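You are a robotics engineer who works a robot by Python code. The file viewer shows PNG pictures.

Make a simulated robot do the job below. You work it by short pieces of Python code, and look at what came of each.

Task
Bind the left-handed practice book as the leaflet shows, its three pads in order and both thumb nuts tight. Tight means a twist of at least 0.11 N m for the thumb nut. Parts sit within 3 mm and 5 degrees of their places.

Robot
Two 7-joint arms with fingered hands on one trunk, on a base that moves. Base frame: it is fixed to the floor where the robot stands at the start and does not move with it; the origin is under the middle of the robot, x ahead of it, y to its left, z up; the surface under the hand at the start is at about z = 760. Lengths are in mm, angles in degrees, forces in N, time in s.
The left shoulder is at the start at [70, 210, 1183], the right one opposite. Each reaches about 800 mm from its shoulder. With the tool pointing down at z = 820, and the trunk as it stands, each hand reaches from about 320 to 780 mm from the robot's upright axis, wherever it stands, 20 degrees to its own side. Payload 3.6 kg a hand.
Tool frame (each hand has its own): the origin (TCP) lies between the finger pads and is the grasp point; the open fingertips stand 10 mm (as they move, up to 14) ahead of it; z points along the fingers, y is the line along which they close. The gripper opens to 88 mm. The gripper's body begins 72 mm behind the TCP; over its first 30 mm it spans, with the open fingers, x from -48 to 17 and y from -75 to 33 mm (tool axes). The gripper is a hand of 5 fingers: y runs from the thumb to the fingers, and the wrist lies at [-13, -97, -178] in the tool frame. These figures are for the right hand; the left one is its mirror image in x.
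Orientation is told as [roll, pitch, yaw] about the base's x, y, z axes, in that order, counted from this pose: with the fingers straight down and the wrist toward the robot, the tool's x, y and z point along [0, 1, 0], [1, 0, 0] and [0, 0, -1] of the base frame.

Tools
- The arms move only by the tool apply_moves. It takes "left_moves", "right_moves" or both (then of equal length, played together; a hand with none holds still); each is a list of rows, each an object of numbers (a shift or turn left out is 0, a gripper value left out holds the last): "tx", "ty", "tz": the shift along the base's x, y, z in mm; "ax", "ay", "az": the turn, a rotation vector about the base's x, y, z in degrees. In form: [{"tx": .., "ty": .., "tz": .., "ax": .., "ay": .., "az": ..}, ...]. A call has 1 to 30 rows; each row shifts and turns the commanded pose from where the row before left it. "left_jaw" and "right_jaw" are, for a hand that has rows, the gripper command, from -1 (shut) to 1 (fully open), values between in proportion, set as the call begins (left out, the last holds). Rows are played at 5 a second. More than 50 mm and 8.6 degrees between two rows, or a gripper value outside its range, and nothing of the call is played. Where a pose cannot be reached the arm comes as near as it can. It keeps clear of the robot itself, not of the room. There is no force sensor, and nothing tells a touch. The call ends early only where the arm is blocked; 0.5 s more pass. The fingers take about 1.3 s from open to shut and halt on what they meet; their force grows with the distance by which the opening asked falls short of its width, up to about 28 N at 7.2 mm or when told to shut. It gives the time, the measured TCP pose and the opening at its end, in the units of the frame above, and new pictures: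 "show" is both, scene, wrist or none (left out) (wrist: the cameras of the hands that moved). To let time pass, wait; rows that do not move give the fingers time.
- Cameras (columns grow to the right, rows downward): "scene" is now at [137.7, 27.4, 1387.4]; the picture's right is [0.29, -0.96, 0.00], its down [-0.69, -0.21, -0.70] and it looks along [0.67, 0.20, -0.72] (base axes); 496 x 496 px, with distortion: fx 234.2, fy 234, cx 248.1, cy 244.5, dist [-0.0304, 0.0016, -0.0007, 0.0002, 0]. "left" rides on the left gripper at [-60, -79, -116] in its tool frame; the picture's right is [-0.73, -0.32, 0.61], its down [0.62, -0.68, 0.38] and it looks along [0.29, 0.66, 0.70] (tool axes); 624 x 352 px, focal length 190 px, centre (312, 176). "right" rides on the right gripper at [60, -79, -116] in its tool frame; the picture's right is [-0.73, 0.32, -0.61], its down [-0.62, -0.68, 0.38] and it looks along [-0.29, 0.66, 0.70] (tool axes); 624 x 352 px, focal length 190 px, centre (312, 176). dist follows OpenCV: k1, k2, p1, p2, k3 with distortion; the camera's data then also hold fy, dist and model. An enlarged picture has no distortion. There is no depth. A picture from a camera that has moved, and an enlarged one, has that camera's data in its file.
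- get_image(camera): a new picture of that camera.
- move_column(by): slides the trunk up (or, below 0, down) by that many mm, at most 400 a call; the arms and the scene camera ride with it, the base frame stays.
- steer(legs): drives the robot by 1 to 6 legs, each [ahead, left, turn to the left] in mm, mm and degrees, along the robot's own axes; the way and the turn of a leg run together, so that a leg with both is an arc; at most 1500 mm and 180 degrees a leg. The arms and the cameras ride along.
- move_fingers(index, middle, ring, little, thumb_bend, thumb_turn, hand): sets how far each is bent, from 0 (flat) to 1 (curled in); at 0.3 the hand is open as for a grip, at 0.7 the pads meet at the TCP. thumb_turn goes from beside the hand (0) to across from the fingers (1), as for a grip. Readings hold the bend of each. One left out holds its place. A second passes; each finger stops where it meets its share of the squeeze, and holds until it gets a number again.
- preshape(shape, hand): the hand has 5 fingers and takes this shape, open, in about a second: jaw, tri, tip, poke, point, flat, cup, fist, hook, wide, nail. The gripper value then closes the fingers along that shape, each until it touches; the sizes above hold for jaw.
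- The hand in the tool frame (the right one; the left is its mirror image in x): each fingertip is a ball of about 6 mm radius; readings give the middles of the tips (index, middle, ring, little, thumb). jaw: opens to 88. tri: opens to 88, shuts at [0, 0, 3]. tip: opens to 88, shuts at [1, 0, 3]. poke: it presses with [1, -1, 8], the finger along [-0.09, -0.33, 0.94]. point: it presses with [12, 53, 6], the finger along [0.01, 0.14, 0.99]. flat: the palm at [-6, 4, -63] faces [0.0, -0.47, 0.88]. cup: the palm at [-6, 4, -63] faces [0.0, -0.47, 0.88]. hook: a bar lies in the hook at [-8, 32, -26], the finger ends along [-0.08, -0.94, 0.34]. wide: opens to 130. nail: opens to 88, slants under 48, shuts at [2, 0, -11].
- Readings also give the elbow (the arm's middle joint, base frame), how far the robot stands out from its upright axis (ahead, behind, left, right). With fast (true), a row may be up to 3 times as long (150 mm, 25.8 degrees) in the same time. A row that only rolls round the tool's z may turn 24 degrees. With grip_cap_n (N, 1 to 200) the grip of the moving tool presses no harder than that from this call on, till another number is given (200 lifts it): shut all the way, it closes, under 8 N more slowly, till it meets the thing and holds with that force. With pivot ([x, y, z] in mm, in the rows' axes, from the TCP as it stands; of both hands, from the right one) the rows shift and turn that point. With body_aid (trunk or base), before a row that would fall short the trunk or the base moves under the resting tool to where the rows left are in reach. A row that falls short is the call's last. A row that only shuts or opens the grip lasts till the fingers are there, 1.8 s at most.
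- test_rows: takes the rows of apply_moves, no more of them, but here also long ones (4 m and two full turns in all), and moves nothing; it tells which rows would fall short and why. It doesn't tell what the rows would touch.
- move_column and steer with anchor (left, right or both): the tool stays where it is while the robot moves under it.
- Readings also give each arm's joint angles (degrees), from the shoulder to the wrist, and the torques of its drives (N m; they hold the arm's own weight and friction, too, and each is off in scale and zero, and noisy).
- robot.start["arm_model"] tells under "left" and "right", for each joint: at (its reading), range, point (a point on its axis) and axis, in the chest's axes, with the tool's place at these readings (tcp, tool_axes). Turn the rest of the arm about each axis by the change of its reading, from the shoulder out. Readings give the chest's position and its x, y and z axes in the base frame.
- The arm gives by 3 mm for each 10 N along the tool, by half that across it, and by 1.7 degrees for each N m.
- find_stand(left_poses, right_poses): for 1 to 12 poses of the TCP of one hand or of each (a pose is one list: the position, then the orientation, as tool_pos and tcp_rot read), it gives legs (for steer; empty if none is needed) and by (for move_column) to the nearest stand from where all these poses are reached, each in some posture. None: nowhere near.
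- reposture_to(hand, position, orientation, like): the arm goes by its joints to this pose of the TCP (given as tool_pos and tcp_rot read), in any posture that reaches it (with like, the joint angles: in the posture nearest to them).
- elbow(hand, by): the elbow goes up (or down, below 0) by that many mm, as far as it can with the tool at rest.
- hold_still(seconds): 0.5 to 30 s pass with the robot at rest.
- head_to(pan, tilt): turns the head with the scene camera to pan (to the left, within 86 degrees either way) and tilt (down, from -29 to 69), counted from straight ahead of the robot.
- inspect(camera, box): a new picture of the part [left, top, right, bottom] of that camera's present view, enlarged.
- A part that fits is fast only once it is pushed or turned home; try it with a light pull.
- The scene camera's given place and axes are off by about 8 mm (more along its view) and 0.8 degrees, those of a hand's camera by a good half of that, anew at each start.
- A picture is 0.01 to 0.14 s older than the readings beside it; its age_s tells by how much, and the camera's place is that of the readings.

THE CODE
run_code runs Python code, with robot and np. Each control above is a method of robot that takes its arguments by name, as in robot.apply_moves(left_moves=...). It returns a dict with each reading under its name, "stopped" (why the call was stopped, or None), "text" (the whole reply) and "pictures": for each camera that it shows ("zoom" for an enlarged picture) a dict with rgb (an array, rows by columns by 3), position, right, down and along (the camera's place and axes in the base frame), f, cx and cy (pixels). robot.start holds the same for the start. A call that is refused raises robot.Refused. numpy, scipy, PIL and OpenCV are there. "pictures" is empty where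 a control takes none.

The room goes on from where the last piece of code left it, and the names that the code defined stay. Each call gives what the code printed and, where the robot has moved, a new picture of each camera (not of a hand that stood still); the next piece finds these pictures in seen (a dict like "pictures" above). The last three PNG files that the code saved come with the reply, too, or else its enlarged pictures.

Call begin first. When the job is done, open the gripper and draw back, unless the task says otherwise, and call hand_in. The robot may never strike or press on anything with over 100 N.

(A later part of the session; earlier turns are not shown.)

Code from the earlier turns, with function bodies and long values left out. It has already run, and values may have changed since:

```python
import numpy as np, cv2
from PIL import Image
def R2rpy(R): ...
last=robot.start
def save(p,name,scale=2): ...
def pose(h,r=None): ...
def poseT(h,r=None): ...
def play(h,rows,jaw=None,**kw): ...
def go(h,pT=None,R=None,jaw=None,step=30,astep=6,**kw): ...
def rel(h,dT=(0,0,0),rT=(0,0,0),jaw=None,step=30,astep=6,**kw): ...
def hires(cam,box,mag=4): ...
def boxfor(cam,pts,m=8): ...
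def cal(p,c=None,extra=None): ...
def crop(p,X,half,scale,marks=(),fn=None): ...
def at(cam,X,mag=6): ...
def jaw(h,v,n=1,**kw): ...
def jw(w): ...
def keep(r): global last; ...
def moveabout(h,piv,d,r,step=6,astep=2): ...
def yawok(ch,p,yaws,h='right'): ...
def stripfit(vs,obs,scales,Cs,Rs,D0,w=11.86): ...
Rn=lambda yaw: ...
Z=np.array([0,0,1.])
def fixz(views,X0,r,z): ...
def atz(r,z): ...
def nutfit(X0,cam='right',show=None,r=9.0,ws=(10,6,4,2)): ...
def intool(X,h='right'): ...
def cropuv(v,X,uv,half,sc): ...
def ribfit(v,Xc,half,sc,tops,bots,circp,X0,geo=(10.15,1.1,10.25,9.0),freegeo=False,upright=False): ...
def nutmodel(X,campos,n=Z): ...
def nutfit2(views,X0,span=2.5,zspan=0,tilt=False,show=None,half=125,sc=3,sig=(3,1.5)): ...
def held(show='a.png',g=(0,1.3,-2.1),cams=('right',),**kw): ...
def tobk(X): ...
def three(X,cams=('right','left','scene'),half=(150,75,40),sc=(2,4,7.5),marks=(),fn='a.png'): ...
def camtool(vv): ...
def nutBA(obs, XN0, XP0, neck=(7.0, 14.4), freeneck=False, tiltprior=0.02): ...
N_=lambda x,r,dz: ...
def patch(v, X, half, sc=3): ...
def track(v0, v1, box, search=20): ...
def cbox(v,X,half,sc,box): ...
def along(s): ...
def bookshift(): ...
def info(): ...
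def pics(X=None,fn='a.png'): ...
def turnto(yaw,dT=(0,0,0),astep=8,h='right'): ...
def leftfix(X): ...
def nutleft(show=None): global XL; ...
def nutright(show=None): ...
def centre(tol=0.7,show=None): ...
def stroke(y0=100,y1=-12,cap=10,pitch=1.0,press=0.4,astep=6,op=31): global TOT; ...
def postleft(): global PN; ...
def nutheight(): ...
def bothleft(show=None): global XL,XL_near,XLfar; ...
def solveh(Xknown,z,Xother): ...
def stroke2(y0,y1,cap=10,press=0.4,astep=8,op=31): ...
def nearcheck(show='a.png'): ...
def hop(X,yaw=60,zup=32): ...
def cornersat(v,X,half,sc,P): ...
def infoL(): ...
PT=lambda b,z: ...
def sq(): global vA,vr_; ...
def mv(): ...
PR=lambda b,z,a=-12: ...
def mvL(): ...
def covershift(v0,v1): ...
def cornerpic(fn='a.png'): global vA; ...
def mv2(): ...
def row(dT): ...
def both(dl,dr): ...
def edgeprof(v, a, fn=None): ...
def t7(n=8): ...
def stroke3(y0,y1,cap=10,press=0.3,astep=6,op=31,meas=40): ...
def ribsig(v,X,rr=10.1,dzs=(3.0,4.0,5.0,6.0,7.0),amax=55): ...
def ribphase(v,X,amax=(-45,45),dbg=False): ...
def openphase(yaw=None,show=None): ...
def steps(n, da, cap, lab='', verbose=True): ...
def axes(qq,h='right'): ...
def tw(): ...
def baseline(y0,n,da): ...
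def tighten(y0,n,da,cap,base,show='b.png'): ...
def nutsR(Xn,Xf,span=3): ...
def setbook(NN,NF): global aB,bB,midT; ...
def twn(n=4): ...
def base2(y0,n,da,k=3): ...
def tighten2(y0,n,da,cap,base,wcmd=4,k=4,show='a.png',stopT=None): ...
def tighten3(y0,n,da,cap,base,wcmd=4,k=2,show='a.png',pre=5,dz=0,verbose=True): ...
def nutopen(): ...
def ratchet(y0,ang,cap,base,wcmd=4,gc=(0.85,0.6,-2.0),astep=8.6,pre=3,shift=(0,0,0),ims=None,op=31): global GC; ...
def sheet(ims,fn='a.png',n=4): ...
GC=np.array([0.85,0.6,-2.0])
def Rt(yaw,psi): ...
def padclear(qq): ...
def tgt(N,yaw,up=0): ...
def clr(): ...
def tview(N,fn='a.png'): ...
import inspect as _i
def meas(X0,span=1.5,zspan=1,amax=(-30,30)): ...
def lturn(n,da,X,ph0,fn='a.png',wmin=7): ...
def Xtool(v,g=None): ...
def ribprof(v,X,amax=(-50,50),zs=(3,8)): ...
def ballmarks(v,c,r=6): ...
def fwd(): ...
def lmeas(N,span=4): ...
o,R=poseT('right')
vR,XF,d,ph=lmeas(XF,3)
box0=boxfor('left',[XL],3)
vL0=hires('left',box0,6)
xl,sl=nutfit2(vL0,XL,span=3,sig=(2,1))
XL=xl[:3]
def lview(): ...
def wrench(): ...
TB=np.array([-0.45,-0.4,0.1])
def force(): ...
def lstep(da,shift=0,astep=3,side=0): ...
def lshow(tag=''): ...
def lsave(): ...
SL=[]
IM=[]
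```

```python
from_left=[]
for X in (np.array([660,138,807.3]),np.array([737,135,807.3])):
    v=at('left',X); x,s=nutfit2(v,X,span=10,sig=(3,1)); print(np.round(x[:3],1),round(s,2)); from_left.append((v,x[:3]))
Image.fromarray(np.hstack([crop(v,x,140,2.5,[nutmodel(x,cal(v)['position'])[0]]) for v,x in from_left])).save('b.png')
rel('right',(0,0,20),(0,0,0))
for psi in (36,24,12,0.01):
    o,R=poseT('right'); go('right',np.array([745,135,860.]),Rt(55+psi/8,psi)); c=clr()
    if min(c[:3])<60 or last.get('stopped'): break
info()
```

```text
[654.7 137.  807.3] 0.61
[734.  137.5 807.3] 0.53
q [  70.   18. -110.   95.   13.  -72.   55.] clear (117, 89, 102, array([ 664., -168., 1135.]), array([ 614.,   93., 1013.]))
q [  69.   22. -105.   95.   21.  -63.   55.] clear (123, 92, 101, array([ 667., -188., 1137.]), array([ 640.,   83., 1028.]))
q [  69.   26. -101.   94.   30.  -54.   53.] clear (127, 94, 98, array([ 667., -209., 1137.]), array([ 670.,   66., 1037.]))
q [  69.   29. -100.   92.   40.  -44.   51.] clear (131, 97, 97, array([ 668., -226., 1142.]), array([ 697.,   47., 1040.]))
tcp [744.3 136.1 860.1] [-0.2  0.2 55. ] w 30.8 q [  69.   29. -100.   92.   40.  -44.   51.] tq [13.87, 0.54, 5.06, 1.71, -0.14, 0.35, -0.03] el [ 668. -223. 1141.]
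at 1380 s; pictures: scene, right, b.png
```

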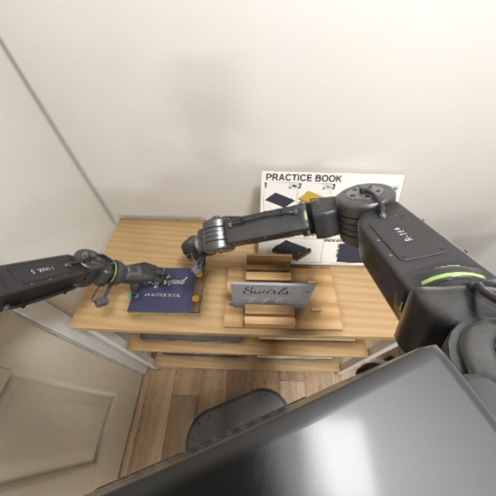

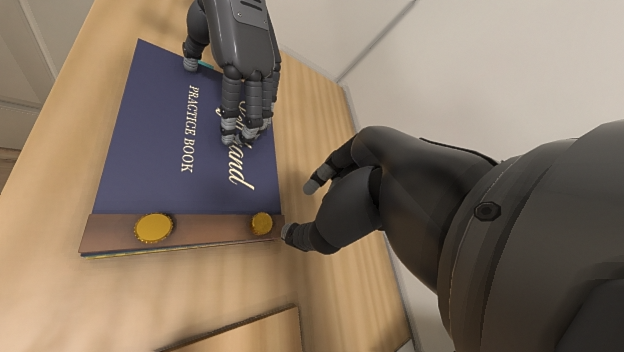

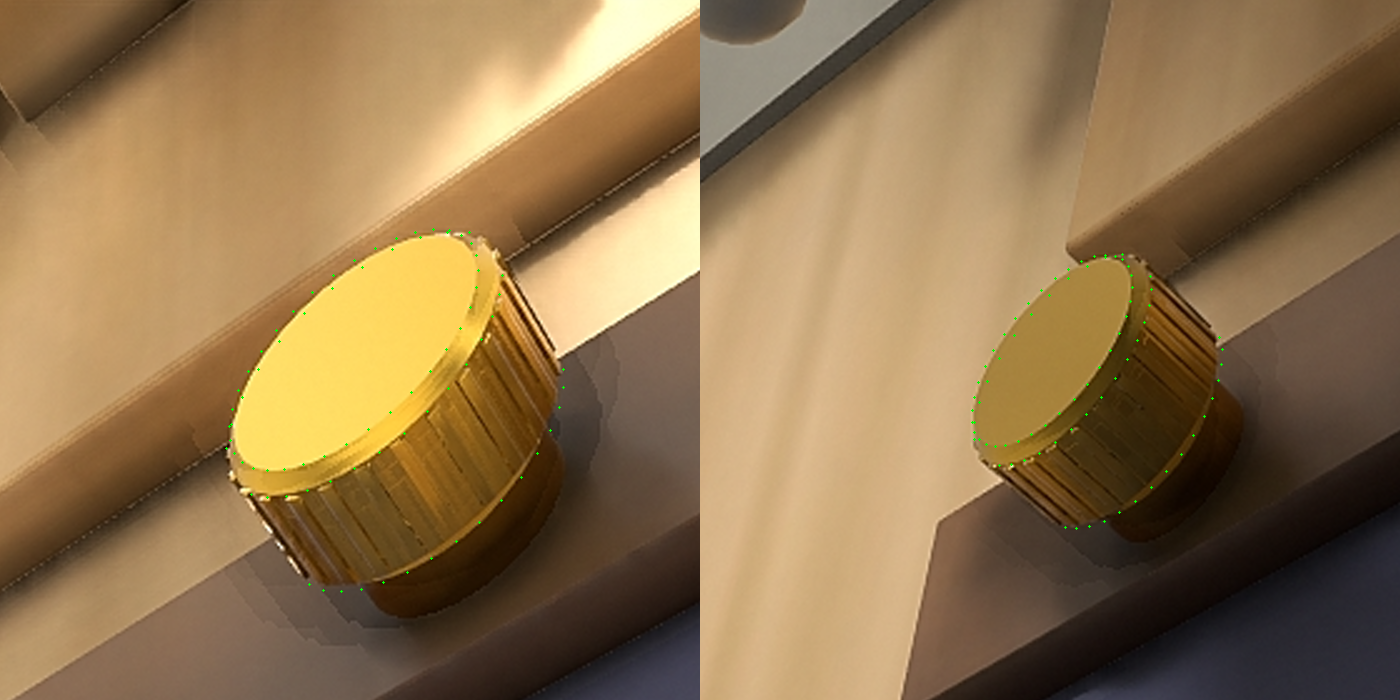

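```python
keep(robot.preshape(shape='tri',hand='right')); jaw('right',jw(31),n=3,grip_cap_n=16)
NN,NF,beta=nutsR(np.array([657,136,807.3]),np.array([736,137,807.3]),span=5); setbook(NN.copy(),NF.copy())
hop(NF,yaw=58,zup=0); print(centre(0.5),centre(0.9,'a.png')); info(); print(openphase())
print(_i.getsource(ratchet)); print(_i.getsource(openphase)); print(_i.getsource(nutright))
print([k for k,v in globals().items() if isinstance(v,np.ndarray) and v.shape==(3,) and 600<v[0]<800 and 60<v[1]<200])
```

```text
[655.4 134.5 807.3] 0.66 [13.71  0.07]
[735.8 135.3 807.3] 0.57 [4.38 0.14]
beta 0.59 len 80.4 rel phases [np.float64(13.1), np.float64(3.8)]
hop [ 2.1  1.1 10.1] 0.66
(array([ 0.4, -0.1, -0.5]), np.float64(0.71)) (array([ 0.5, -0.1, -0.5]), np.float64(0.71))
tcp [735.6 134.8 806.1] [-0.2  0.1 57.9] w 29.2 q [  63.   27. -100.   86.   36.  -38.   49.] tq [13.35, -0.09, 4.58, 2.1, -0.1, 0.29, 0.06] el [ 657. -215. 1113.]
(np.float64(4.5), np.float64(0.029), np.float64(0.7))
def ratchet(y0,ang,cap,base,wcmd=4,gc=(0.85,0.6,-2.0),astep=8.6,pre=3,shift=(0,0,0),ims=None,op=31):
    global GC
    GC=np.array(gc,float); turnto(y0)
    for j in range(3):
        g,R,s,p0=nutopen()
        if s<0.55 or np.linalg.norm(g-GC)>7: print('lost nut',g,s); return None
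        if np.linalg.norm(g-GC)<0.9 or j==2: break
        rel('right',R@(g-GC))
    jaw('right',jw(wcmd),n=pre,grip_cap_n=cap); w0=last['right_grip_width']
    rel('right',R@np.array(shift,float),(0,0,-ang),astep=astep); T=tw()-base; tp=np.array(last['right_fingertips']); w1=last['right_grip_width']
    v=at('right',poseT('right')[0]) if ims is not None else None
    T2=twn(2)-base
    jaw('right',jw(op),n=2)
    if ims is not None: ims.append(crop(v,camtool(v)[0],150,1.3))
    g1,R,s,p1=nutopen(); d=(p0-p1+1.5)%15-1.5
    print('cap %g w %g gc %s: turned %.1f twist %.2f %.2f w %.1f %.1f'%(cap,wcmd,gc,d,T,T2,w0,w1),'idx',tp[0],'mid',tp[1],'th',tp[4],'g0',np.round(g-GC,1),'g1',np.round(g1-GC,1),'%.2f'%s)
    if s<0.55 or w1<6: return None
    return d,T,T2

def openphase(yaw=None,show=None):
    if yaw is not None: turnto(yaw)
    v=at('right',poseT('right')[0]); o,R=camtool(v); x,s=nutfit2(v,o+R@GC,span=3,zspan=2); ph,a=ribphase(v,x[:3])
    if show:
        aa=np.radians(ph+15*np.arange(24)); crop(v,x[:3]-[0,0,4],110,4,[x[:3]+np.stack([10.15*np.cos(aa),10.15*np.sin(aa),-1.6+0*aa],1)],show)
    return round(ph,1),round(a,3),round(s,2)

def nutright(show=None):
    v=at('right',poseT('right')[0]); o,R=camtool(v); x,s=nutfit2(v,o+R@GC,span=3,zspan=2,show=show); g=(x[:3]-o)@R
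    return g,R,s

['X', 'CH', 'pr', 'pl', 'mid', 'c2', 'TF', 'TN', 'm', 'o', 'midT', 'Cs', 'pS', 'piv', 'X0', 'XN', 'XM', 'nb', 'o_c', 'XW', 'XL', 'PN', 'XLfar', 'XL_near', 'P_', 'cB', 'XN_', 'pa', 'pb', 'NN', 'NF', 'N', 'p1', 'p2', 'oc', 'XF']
at 1396 s; pictures: scene, right, a.png
```

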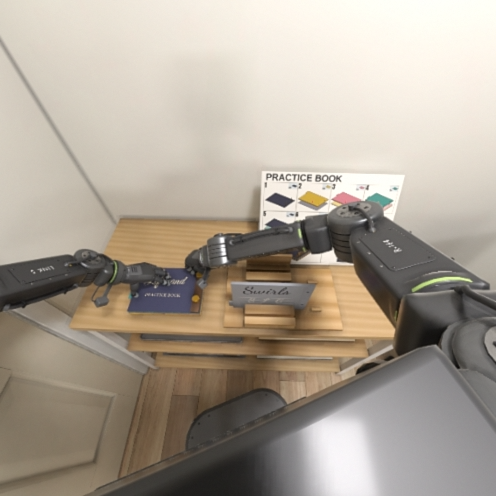

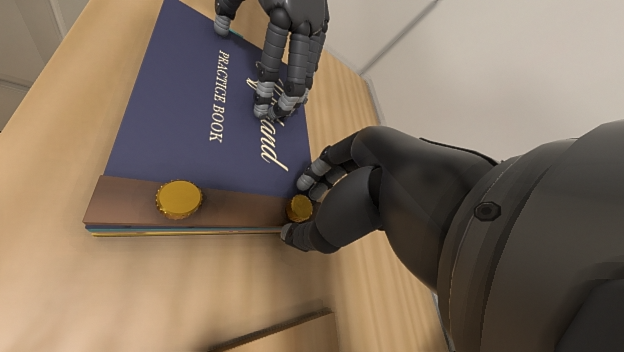

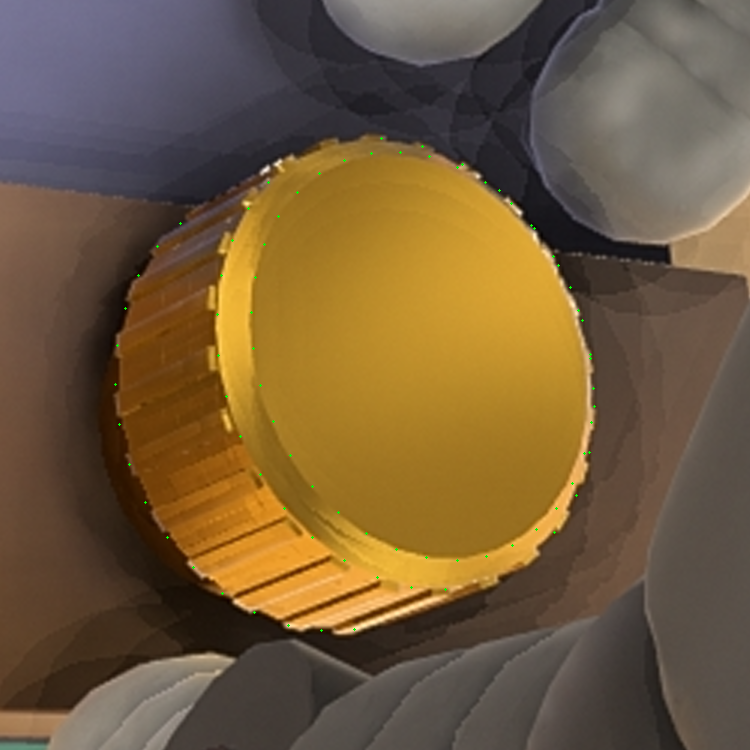

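```python
for k in ('PN','TF','TN','XN','pa','pb','XLfar','XL_near'): print(k,np.round(globals()[k],1),end='; ')
print()
turnto(62); b0=[]; 
rel('right',(0,0,0),(0,0,-4)); base=twn(6); print('base',base, {k:v for k,v in last.items() if 'bend' in k or 'finger' in k and 'tips' not in k})
def rd(tag=''):
    tp=np.array(last['right_fingertips']); print(tag,'t %.1f tw %.3f w %.1f'%(last['time'] if 'time' in last else 0,tw()-base,last['right_grip_width']),'idx',tp[0],'mid',tp[1],'th',tp[4],last['right_joint torques'][4:])
jaw('right',jw(4),n=5,grip_cap_n=16); rd('shut')
rel('right',(0,0,0),(0,0,-24),astep=8.6); rd('turned')
ims=[]
for i in range(8):
    v=at('right',poseT('right')[0]); 
    if i in(0,2,4,7): ims.append(crop(v,camtool(v)[0],150,1.3))
    rel('right',(0,0,0)); rd()
sheet(ims,'b.png'); print(last.keys())
```

```text
PN [708.4 133.8 802.2]; TF [786.5 158.6 803.2]; TN [711.  133.7 802.6]; XN [786.1 159.6 825. ]; pa [669.  131.8 807. ]; pb [748.5 139.5 807. ]; XLfar [781.  152.5 806.2]; XL_near [706.7 132.2 804.4]; 
base 0.060755669347814734 {'left_bend': [0.31, 0.3, 0.3, 0.3, 0.38, 0.97], 'right_bend': [0.56, 0.56, 0.95, 0.96, 0.57, 1.0]}
shut t 1403.1 tw -0.101 w 10.2 idx [9.  9.7 3.6] mid [-8.  11.8  3.2] th [ -0.7 -13.    1.9] [-0.32, 0.34, -0.01]
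turned t 1404.5 tw 0.071 w 9.7 idx [9.  8.9 3.2] mid [-6.4 12.5  3.3] th [ -0.5 -11.9   2. ] [-1.0, -0.37, 0.08]
 t 1404.9 tw 0.035 w 9.7 idx [9.  8.9 3.2] mid [-6.4 12.5  3.3] th [ -0.5 -11.9   2. ] [-0.87, -0.28, 0.06]
 t 1405.6 tw 0.047 w 10.3 idx [8.6 8.7 2.4] mid [-7.1 11.7  3.2] th [  0.2 -12.9   2. ] [-0.79, -0.46, 0.04]
 t 1406.0 tw 0.081 w 10.8 idx [8.6 8.7 2.4] mid [-7.1 11.7  3.2] th [  0.1 -12.9   2.2] [-0.85, -0.47, 0.07]
 t 1406.4 tw 0.109 w 10.8 idx [8.6 8.7 2.4] mid [-7.1 11.7  3.2] th [  0.1 -12.9   2.2] [-0.84, -0.56, 0.08]
 t 1407.0 tw 0.021 w 10.6 idx [7.2 9.8 3. ] mid [-7.1 11.7  3.2] th [  0.1 -12.9   2.2] [-0.72, -0.43, 0.02]
 t 1407.6 tw 0.116 w 10.7 idx [ 7.  10.9  3.1] mid [-7.1 11.7  3.2] th [  0.1 -12.9   2.2] [-0.75, -0.4, 0.11]
 t 1408.0 tw 0.180 w 10.8 idx [7.4 9.7 2.5] mid [-7.1 11.7  3.2] th [  0.1 -12.9   2.2] [-0.75, -0.39, 0.17]
 t 1408.4 tw 0.062 w 10.8 idx [ 7.1 11.5  3.5] mid [-7.1 11.7  3.2] th [  0.1 -12.9   2.2] [-0.65, -0.46, 0.05]
dict_keys(['stopped', 'text', 'time', 'left_tool_pos', 'left_tcp_rot', 'left_grip_width', 'left_shape', 'left_bend', 'left_fingertips', 'left_joint angles', 'left_joint torques', 'left_elbow', 'right_tool_pos', 'right_tcp_rot', 'right_grip_width', 'right_shape', 'right_bend', 'right_fingertips', 'right_joint angles', 'right_joint torques', 'right_elbow', "right joints allow a turn about the tool's z of", 'trunk travel left (down, up)', 'robot x, y, heading', 'stands out', 'chest position', 'chest axes', 'head pan, tilt', 'pictures'])
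at 1408 s; pictures: scene, right, b.png
```

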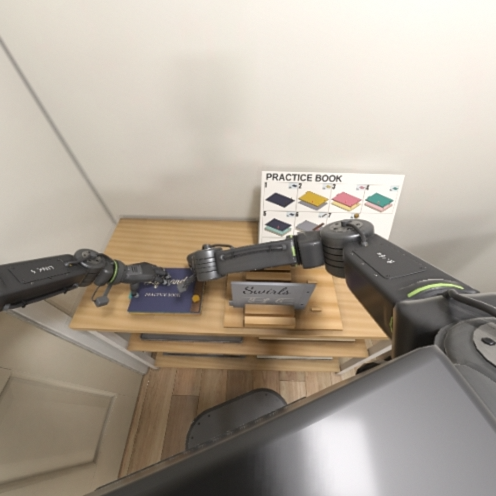

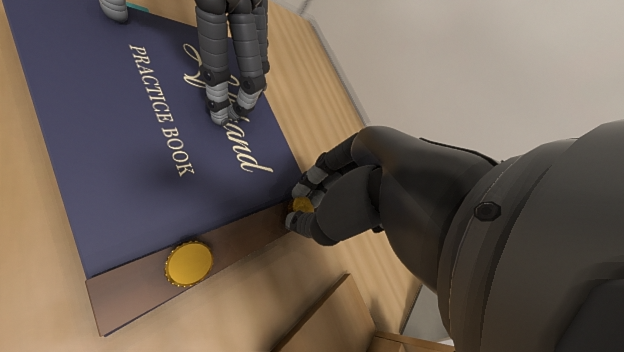

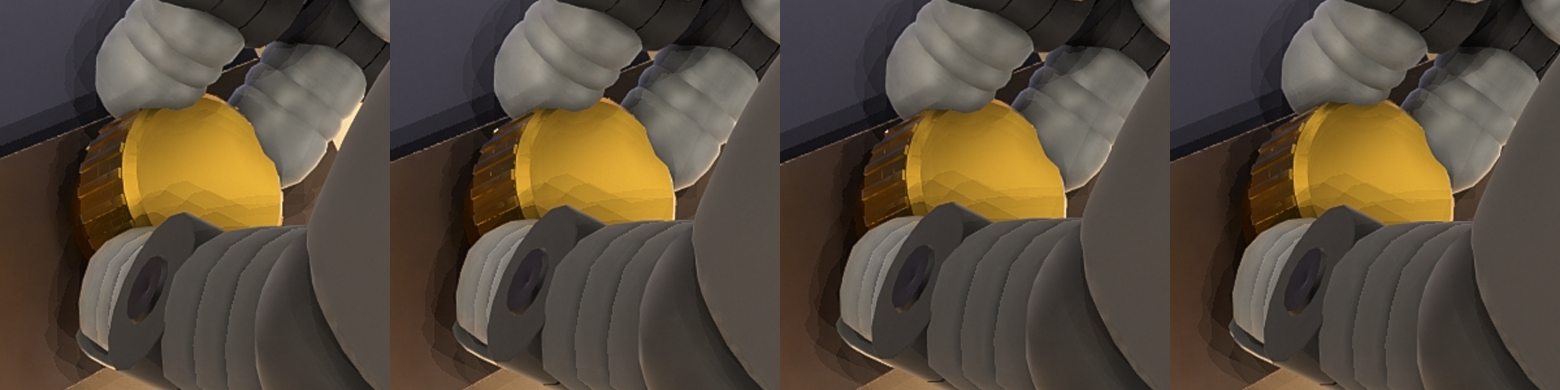

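```python
def gph():
    v=at('right',poseT('right')[0]); o,R=camtool(v); x,s=nutfit2(v,o+R@GC,span=2.5,zspan=0); ph=ribphase(v,x[:3],amax=(-45,10)); print('phase %.1f (%.3f) fit %.2f g'%(ph[0],ph[1],s),np.round((x[:3]-o)@R,1)); ims.append(crop(v,o,150,1.3)); return ph[0]
def roll(a,n=1,**kw):
    z=pose('right')[1][:,2]; return play('right',[dict(ax=float(z[0]*a/n),ay=float(z[1]*a/n),az=float(z[2]*a/n))]*n,**kw)
ims=[]; gph()
roll(23.5); rd('fast'); gph(); rd(); print(twn(6)-base)
jaw('right',jw(31),n=2); print(openphase()); gph(); sheet(ims,'a.png')
for k in ('pr','pl','mid','CH','c2','m','Cs','pS'): print(k,np.round(globals()[k],1),end='; ')
```

```text
phase 1.5 (0.123) fit 0.46 g [-0.5  0.8 -2. ]
fast t 1411.7 tw 0.141 w 10.5 idx [6.7 9.1 3.5] mid [-7.4 13.1  3.7] th [ -4.8 -13.4   1.9] [-0.59, -1.09, 0.06]
phase 14.6 (0.112) fit 0.52 g [-1.9  0.8 -2. ]
 t 1411.7 tw 0.141 w 10.5 idx [6.7 9.1 3.5] mid [-7.4 13.1  3.7] th [ -4.8 -13.4   1.9] [-0.59, -1.09, 0.06]
-0.03223596390363222
(np.float64(0.5), np.float64(0.081), np.float64(0.67))
phase 0.6 (0.119) fit 0.63 g [-1.1 -2.4 -2. ]
pr [ 647.5  139.9 1080.7]; pl [612.2 192.9 982.2]; mid [747.7 145.6 802.4]; CH [ 650.  140. 1015.]; c2 [ 651.8  141.7 1016.1]; m [748.6 147.5 799.1]; Cs [748.  145.5 808.5]; pS [738.5 143.3 818.8];
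at 1419 s; pictures: scene, right, a.png
```

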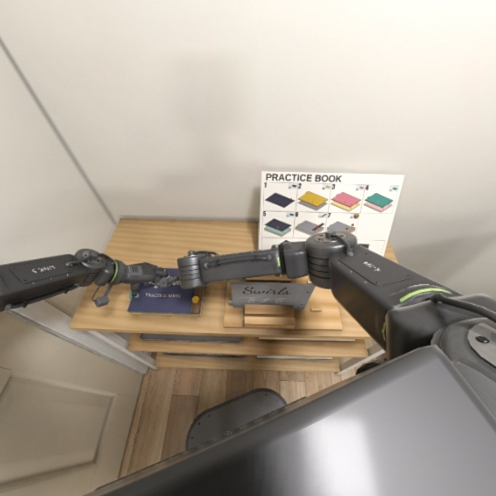

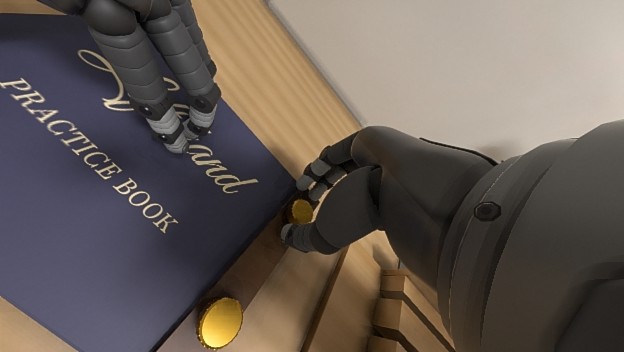

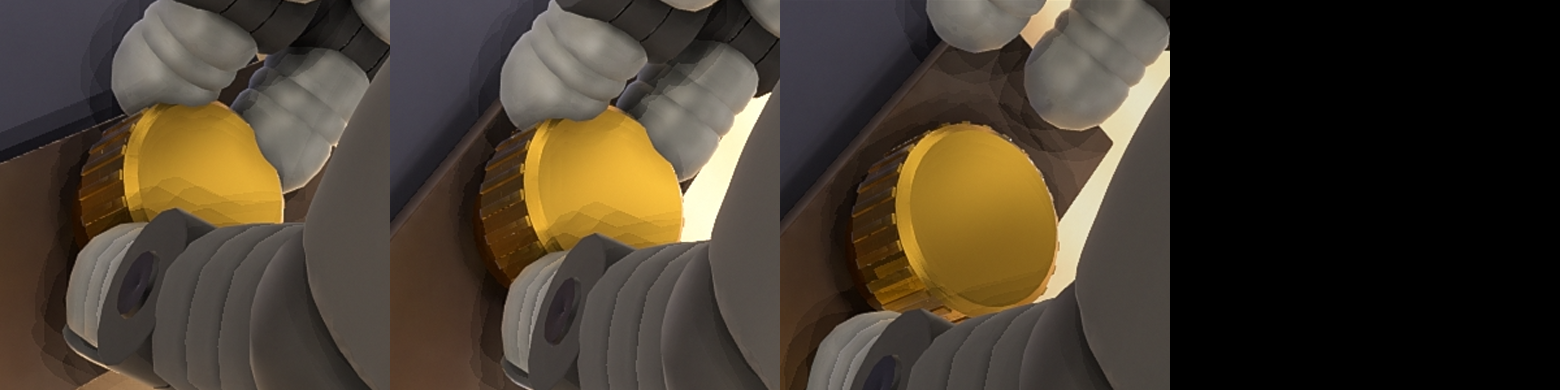

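```python
def phases(Xo):
    g,R,s,p=nutopen(); o=poseT('right')[0]
    v=at('right',Xo); x,s2=nutfit2(v,Xo,span=4); return g,R,s,p,ribphase(v,x[:3])[0],x[:3],s2
def stroke(y0,ang,cap,Xo,n=1,wcmd=4,pre=3,gc=(0.85,0.6,-2.0),P0=None,**kw):
    global GC
    GC=np.array(gc,float)
    if P0 is None:
        turnto(y0)
        for j in range(3):
            g,R,s,p0=nutopen()
            if s<0.55 or np.linalg.norm(g-GC)>7: print('lost nut',g,s); return None
            if np.linalg.norm(g-GC)<0.9 or j==2: break
            rel('right',R@(g-GC))
    g,R,s,p0,q0,xo,so=phases(Xo)
    jaw('right',jw(wcmd),n=pre,grip_cap_n=cap); w0=last['right_grip_width']; tp0=np.array(last['right_fingertips'])
    roll(ang,n,**kw); T=tw()-base; tp=np.array(last['right_fingertips']); w1=last['right_grip_width']
    jaw('right',jw(31),n=2); turnto(y0)
    g1,R,s,p1,q1,xo1,so1=phases(xo); db=(q0-q1+7.5)%15-7.5; d=(p0-p1-db+1.5)%15-1.5
    print('ang %g cap %g: turned %.1f (book %.1f) tw %.2f w %.1f %.1f'%(ang,cap,d,db,T,w0,w1),'x idx %.1f>%.1f mid %.1f>%.1f th %.1f>%.1f'%(tp0[0,0],tp[0,0],tp0[1,0],tp[1,0],tp0[4,0],tp[4,0]),'g0',np.round(g-GC,1),'g1',np.round(g1-GC,1),'fit %.2f %.2f'%(s,so1),'ph %.1f %.1f'%(p1,q1))
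    if s<0.55 or w1<6: return None
    return d,xo1
for a in (12,16,20):
    r=stroke(55,a,16,NN)
    if r is None: break
    NN=r[1]
```

```text
ang 12 cap 16: turned 0.8 (book -0.1) tw 0.12 w 10.9 10.5 x idx 6.7>8.3 mid -8.0>-7.6 th -0.2>-3.2 g0 [-0.1  1.  -0.7] g1 [-0.6 -0.5 -0.3] fit 0.72 0.62 ph 0.5 13.0
ang 16 cap 16: turned 0.2 (book -0.2) tw 0.05 w 10.9 9.7 x idx 9.6>8.2 mid -8.1>-8.1 th 0.3>-3.7 g0 [ 0.9 -0.2 -0.4] g1 [-0.1 -0.6 -0.4] fit 0.71 0.51 ph 0.6 13.1
ang 20 cap 16: turned 0.9 (book -0.2) tw 0.02 w 11.0 10.1 x idx 7.3>7.9 mid -6.7>-6.5 th 0.3>-2.3 g0 [ 0.5 -0.2  0. ] g1 [ 1.5 -0.1  0.2] fit 0.70 0.60 ph 0.0 13.1
at 1461 s; pictures: scene, right, 3361_zoom.png, 3367_zoom.png, 3369_zoom.png
```

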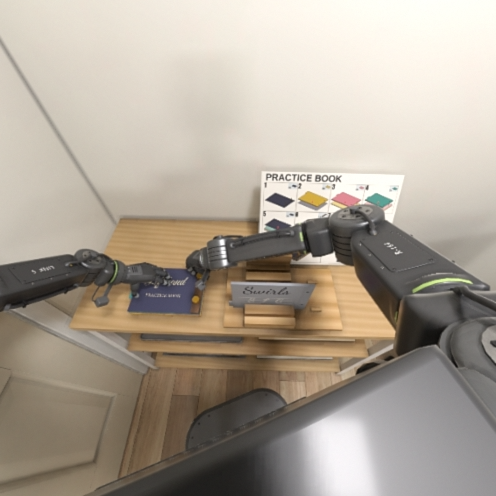

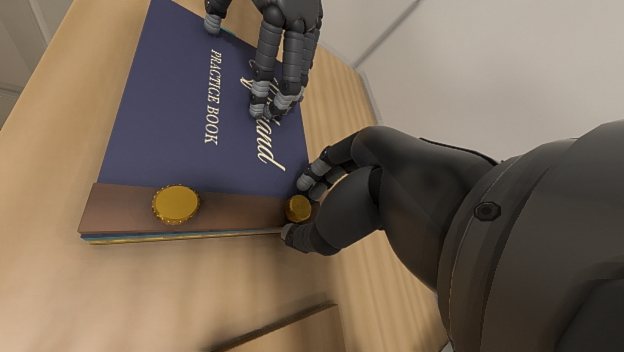

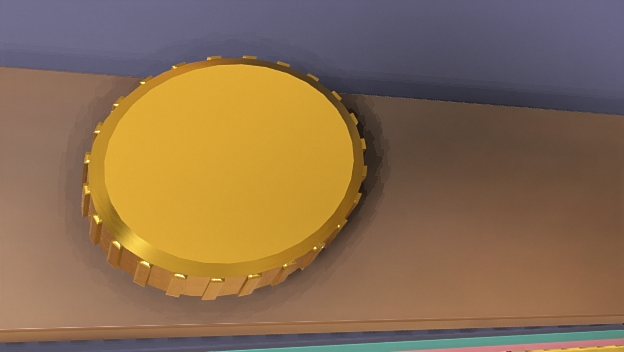

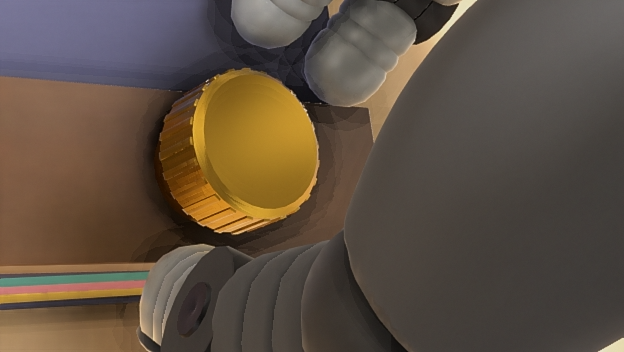

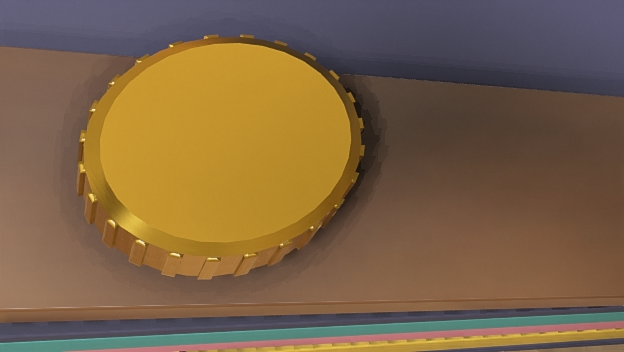

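```python
rel('right',(0,0,32),step=10)
def tips(tag=''): print(tag,last['right_shape'],last['right_grip_width'],last['right_bend'],np.array(last['right_fingertips']).tolist())
jaw('right',jw(16),n=3); tips('tri16')
keep(robot.move_fingers(hand='right',thumb_turn=0.95)); tips('tt.95')
keep(robot.hold_still(seconds=2)); tips('')
keep(robot.move_fingers(hand='right',thumb_turn=0.90)); tips('tt.90')
keep(robot.hold_still(seconds=2)); tips('')
print(last['text'])
keep(robot.preshape(shape='jaw',hand='right')); tips('jaw'); jaw('right',jw(16),n=6); tips('jaw16'); jaw('right',jw(31),n=3); tips('jaw31')
```

```text
tri16 tri 15.6 [0.63, 0.63, 0.95, 0.96, 0.63, 1.0] [[7.4, 14.2, 3.1], [-7.5, 13.6, 3.3], [-21.1, -5.9, -47.2], [-29.8, -7.4, -51.8], [-0.4, -14.6, 3.0]]
tt.95 fingers 14.6 [0.63, 0.63, 0.95, 0.96, 0.63, 0.98] [[7.4, 14.2, 3.1], [-7.5, 13.6, 3.3], [-21.1, -5.9, -47.2], [-29.8, -7.4, -51.8], [5.0, -14.6, 2.3]]
 fingers 14.6 [0.63, 0.63, 0.95, 0.96, 0.63, 0.98] [[7.4, 14.2, 3.1], [-7.5, 13.6, 3.3], [-21.1, -5.9, -47.2], [-29.8, -7.4, -51.8], [5.0, -14.6, 2.3]]
tt.90 fingers 15.3 [0.63, 0.63, 0.95, 0.96, 0.63, 0.94] [[7.4, 14.2, 3.1], [-7.5, 13.6, 3.3], [-21.1, -5.9, -47.2], [-29.8, -7.4, -51.8], [11.0, -15.6, 2.9]]
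 fingers 15.3 [0.63, 0.63, 0.95, 0.96, 0.63, 0.94] [[7.4, 14.2, 3.1], [-7.5, 13.6, 3.3], [-21.1, -5.9, -47.2], [-29.8, -7.4, -51.8], [11.0, -15.6, 2.9]]
time: 1472.0
left_tool_pos: [603.4, 429.0, 794.5]
left_tcp_rot: [0.2, -1.6, -48.4]
left_grip_width: 77.0
left_shape: jaw
left_bend: [0.31, 0.3, 0.3, 0.3, 0.38, 0.97]
left_fingertips: [[-4.8, 48.1, 3.3], [8.9, 49.7, 3.2], [22.4, 49.8, 0.9], [36.1, 48.0, -15.8], [-1.1, -48.5, -0.1]]
left_joint angles: [77.9, 26.3, -129.1, 63.9, -18.6, 31.4, 83.6]
left_joint torques: [5.23, 2.67, -1.9, -1.51, -1.18, -0.74, -0.09]
left_elbow: [331.7, 491.5, 1169.4]
right_tool_pos: [680.0, 302.2, 839.0]
right_tcp_rot: [-0.1, -0.2, 69.0]
right_grip_width: 15.3
right_shape: fingers
right_bend: [0.63, 0.63, 0.95, 0.96, 0.63, 0.94]
right_fingertips: [[7.4, 14.2, 3.1], [-7.5, 13.6, 3.3], [-21.1, -5.9, -47.2], [-29.8, -7.4, -51.8], [11.0, -15.6, 2.9]]
right_joint angles: [63.9, 29.5, -97.6, 92.5, 35.0, -43.9, 52.0]
right_joint torques: [13.37, 0.33, 5.48, 1.97, -0.22, 0.23, 0.09]
right_elbow: [695.1, -63.5, 1121.9]
trunk travel left (down, up): [-783.0, 157.0]
robot x, y, heading: [240.9, 26.4, 35.7]
stands out: [584.0, 267.0, 403.0, 404.0]
chest position: [240.8, 24.2, 1248.0]
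chest axes: [[0.814, 0.5809, -0.0005], [-0.5809, 0.814, 0.0006], [0.0007, -0.0002, 1.0]]
head pan, tilt: [-19.9, 51.9]
jaw jaw 81.6 [0.32, 0.32, 0.37, 0.42, 0.33, 0.97] [[5.9, 49.6, 2.3], [-8.8, 47.2, 5.1], [-22.7, 42.8, 2.6], [-36.5, 39.0, -11.4], [-0.4, -49.4, 2.1]]
jaw16 jaw 14.0 [0.63, 0.62, 0.62, 0.63, 0.64, 1.0] [[5.8, 14.3, 4.1], [-8.8, 13.8, 2.4], [-23.2, 14.9, 1.0], [-36.0, 15.4, -9.2], [0.5, -13.8, 3.5]]
jaw31 jaw 27.7 [0.56, 0.56, 0.56, 0.56, 0.57, 1.0] [[4.7, 22.2, 4.2], [-8.7, 20.8, 3.0], [-23.6, 20.7, 0.0], [-35.3, 22.7, -10.0], [0.0, -22.4, 2.9]]
at 1477 s; pictures: scene, right
```

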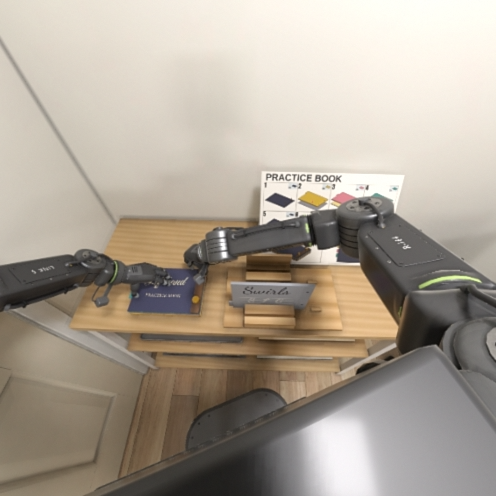

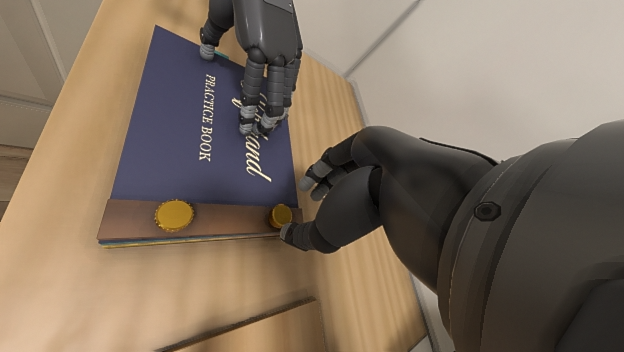

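```python
GJ=(-0.75,0.4,-2.0); GC=np.array(GJ)
hop(NF,yaw=55,zup=0); print(centre(0.5,'a.png'))
for a,cap in ((16,19),(16,22)):
    r=stroke(55,a,cap,NN,gc=GJ)
    if r is None: break
    NN=r[1]
```

```text
hop [ 1.4 -3.9  8.6] 0.62
(array([ 0.6, -0.3,  0.6]), np.float64(0.68))
ang 16 cap 19: turned 0.3 (book -0.4) tw 0.05 w 7.9 8.2 x idx 6.7>6.3 mid -10.1>-8.8 th 2.0>-2.3 g0 [-0.1  0.6  0.2] g1 [-0.9  0.5  0.3] fit 0.69 0.65 ph 0.0 13.3
ang 16 cap 22: turned 0.8 (book -0.2) tw 0.11 w 10.9 10.6 x idx 6.1>4.7 mid -9.3>-9.6 th 2.4>-0.6 g0 [-0.2 -0.1 -0.5] g1 [ 0.   0.6 -0.8] fit 0.72 0.61 ph 14.7 13.3
at 1510 s; pictures: scene, right, a.png
```

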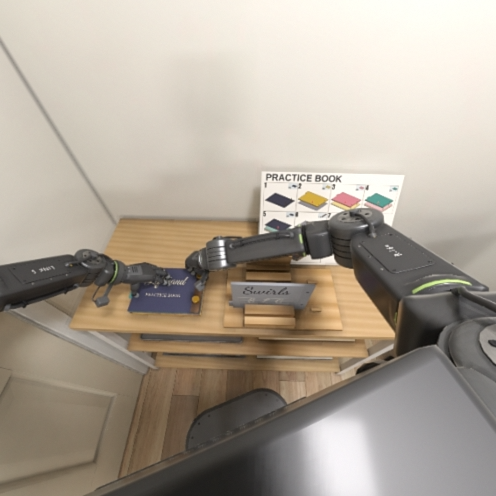

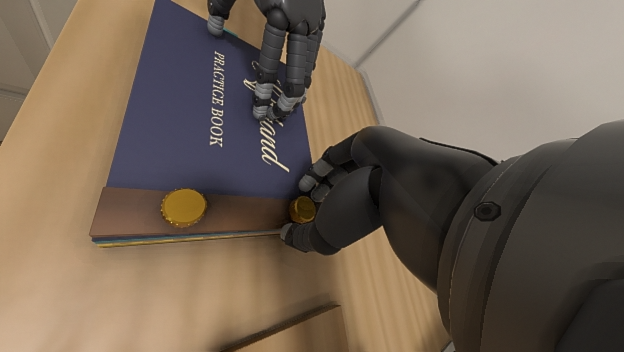

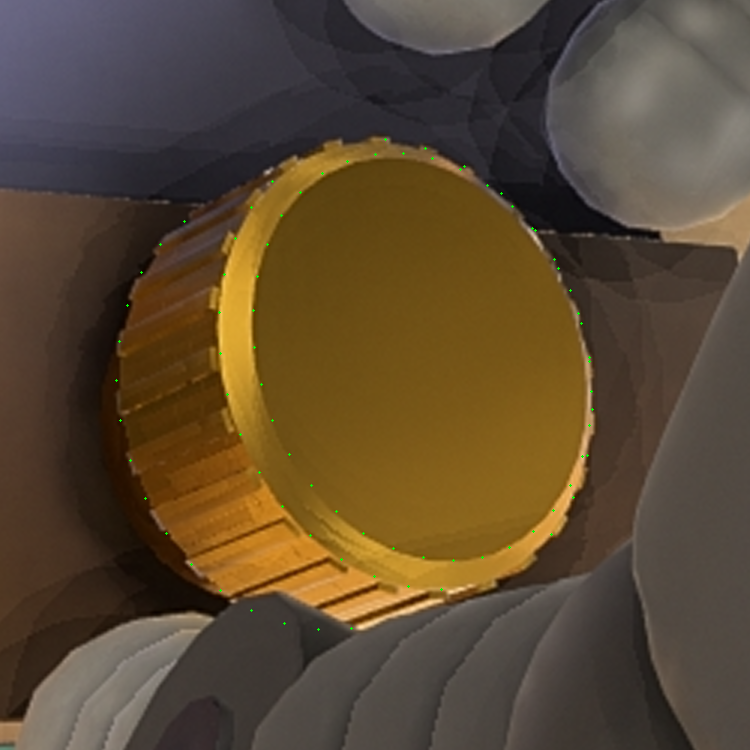

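```python
rel('right',(0,0,32),step=10); keep(robot.preshape(shape='tri',hand='right')); jaw('right',jw(31),n=4); tips()
GC=np.array([1.5,0.6,-2.0]); hop(NF,yaw=55,zup=0)
def tp3(): 
    tp=np.array(last['right_fingertips']); return 'i(%.1f %.1f %.1f) m(%.1f %.1f %.1f) t(%.1f %.1f %.1f)'%tuple(tp[[0,1,4]].ravel())
def fstroke(y0,ang,cap,Xo,tt=0.97,b=0.69,n=1,gc=(1.5,0.6,-2.0),pics=True,tt2=None,**kw):
    global GC
    GC=np.array(gc,float); turnto(y0)
    for j in range(3):
        g,R,s,p0=nutopen()
        if s<0.55 or np.linalg.norm(g-GC)>7: print('lost nut',g,s); return None
        if np.linalg.norm(g-GC)<0.9 or j==2: break
        rel('right',R@(g-GC))
    g,R,s,p0,q0,xo,so=phases(Xo)
    play('right',[{}],grip_cap_n=cap)
    keep(robot.move_fingers(hand='right',thumb_turn=tt,index=0.6,middle=0.6,thumb_bend=0.6))
    keep(robot.move_fingers(hand='right',index=b,middle=b,thumb_bend=b)); w0=last['right_grip_width']; s0=tp3(); tp=np.array(last['right_fingertips'])
    if pics: v=at('right',poseT('right')[0]); ims.append(crop(v,camtool(v)[0],150,1.3))
    if tp[4][1]<-8 and tp[4][0]<9: roll(ang,n,**kw)
    else: print('no roll')
    T=tw()-base; s1=tp3(); w1=last['right_grip_width']; tp=np.array(last['right_fingertips'])
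    if pics: v=at('right',poseT('right')[0]); ims.append(crop(v,camtool(v)[0],150,1.3))
    jaw('right',jw(31),n=2); turnto(y0)
    g1,R,s,p1,q1,xo1,so1=phases(xo); db=(q0-q1+7.5)%15-7.5; d=(p0-p1-db+1.5)%15-1.5
    print('ang %g cap %g tt %g: turned %.1f (book %.1f) tw %.2f w %.1f %.1f'%(ang,cap,tt,d,db,T,w0,w1),s0,'>',s1,'g0',np.round(g-GC,1),'g1',np.round(g1-GC,1),'fit %.2f %.2f'%(s,so1),'ph %.1f %.1f'%(p1,q1),last['right_shape'])
    if s<0.55 or tp[4][1]>-8: return None
    return d,xo1
ims=[]
r=fstroke(55,12,22,NN)
if r is not None: NN=r[1]
sheet(ims,'b.png',2)
```

```text
tri 31.2 [0.56, 0.56, 0.95, 0.96, 0.56, 1.0] [[6.5, 21.7, 2.8], [-8.0, 22.1, 2.2], [-21.0, -5.9, -45.7], [-30.9, -6.9, -51.4], [-0.2, -21.8, 3.2]]
hop [ 1.8 -3.5 10.8] 0.62
ang 12 cap 22 tt 0.97: turned 0.7 (book -0.0) tw 0.01 w 10.5 10.9 i(6.1 14.5 6.8) m(-11.4 9.9 5.2) t(2.5 -11.6 4.0) > i(6.1 14.5 6.8) m(-11.4 9.9 5.2) t(0.6 -12.6 4.0) g0 [-0.1  0.2 -0.8] g1 [-0.3  0.4  0.6] fit 0.74 0.63 ph 14.7 13.3 tri
at 1534 s; pictures: scene, b.png
```

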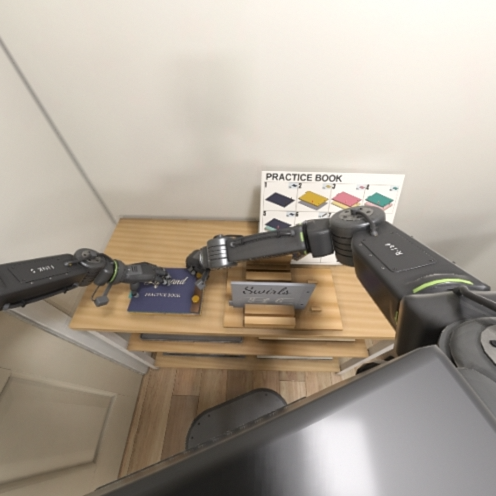

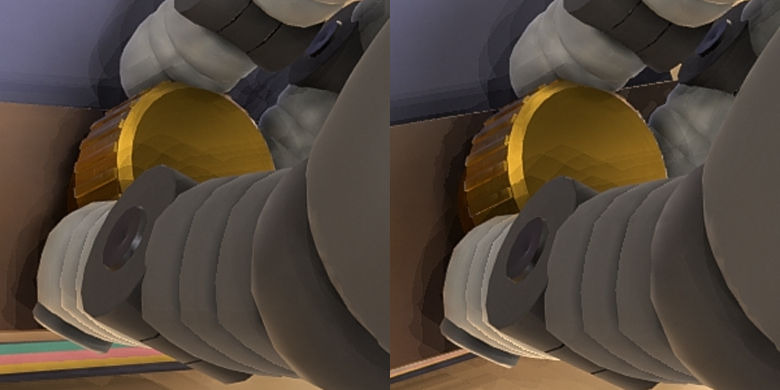

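```python
GT3=(0.85,0.6,-2.0)
r=stroke(62,36,16,NN,gc=GT3,fast=True)
if r is not None: NN=r[1]
save(robot.get_image(camera='right')['pictures']['right'],'a.png',1.5)
```

```text
Traceback (most recent call last):
  File "code239", line 2, in <module>
    r=stroke(62,36,16,NN,gc=GT3,fast=True)
  File "code235", line 16, in stroke
    roll(ang,n,**kw); T=tw()-base; tp=np.array(last['right_fingertips']); w1=last['right_grip_width']
    ~~~~^^^^^^^^^^^^
  File "code234", line 4, in roll
    z=pose('right')[1][:,2]; return play('right',[dict(ax=float(z[0]*a/n),ay=float(z[1]*a/n),az=float(z[2]*a/n))]*n,**kw)
                                    ~~~~^^^^^^^^^^^^^^^^^^^^^^^^^^^^^^^^^^^^^^^^^^^^^^^^^^^^^^^^^^^^^^^^^^^^^^^^^^^^^^^^^
  File "code8", line 14, in play
    r=keep(robot.apply_moves(**a,**kw))
           ~~~~~~~~~~~~~~~~~^^^^^^^^^^
Refused: row 1 steps farther than a row can; nothing moved
at 1543 s; pictures: scene, right, 3463_zoom.png, 3465_zoom.png, 3467_zoom.png
```

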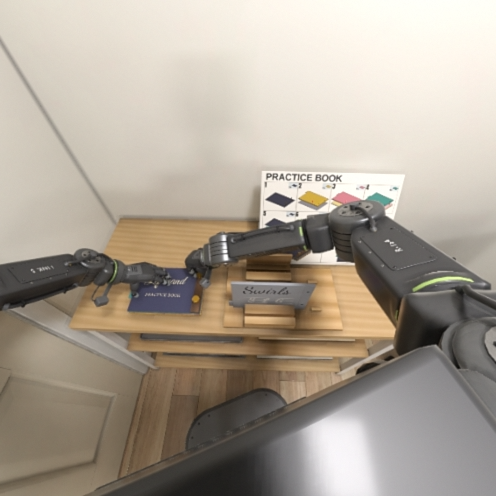

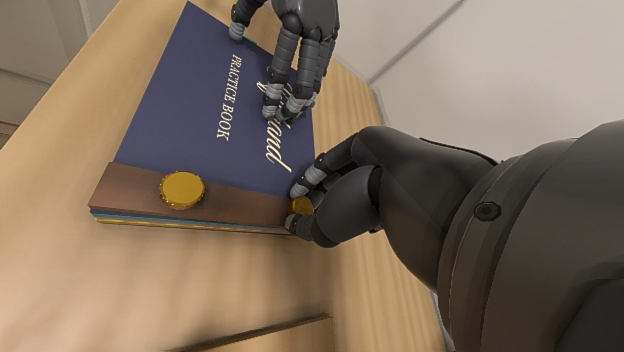

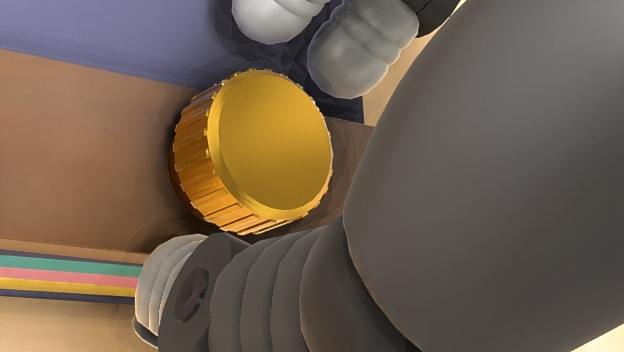

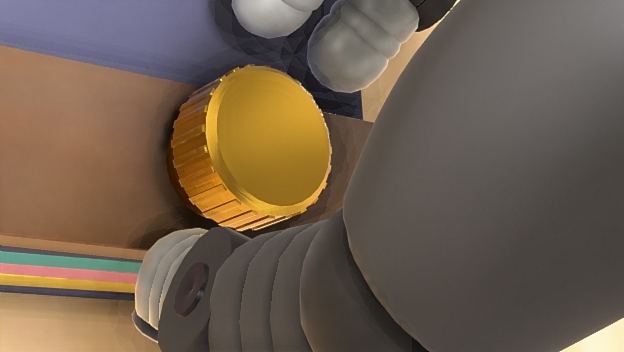

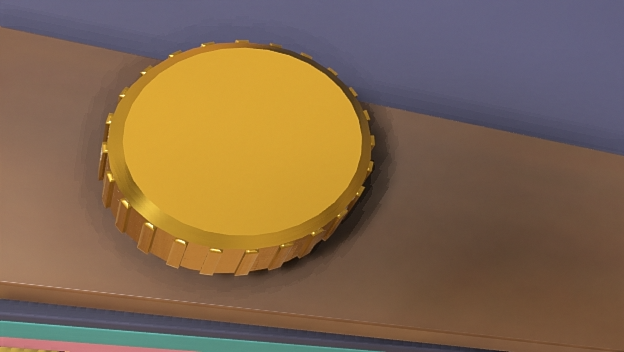

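```python
jaw('right',jw(31),n=2)
r=stroke(62,40,16,NN,n=2,gc=GT3)
if r is not None: NN=r[1]
save(robot.get_image(camera='right')['pictures']['right'],'b.png',1.5)
```

```text
ang 40 cap 16: turned 0.5 (book 0.2) tw -0.06 w 11.0 10.5 x idx 7.4>7.7 mid -6.7>-8.0 th 0.1>-4.7 g0 [-0.1 -0.2 -0.3] g1 [-0.   0.4 -0.8] fit 0.72 0.65 ph 14.3 13.1
at 1558 s; pictures: scene, right, b.png
```

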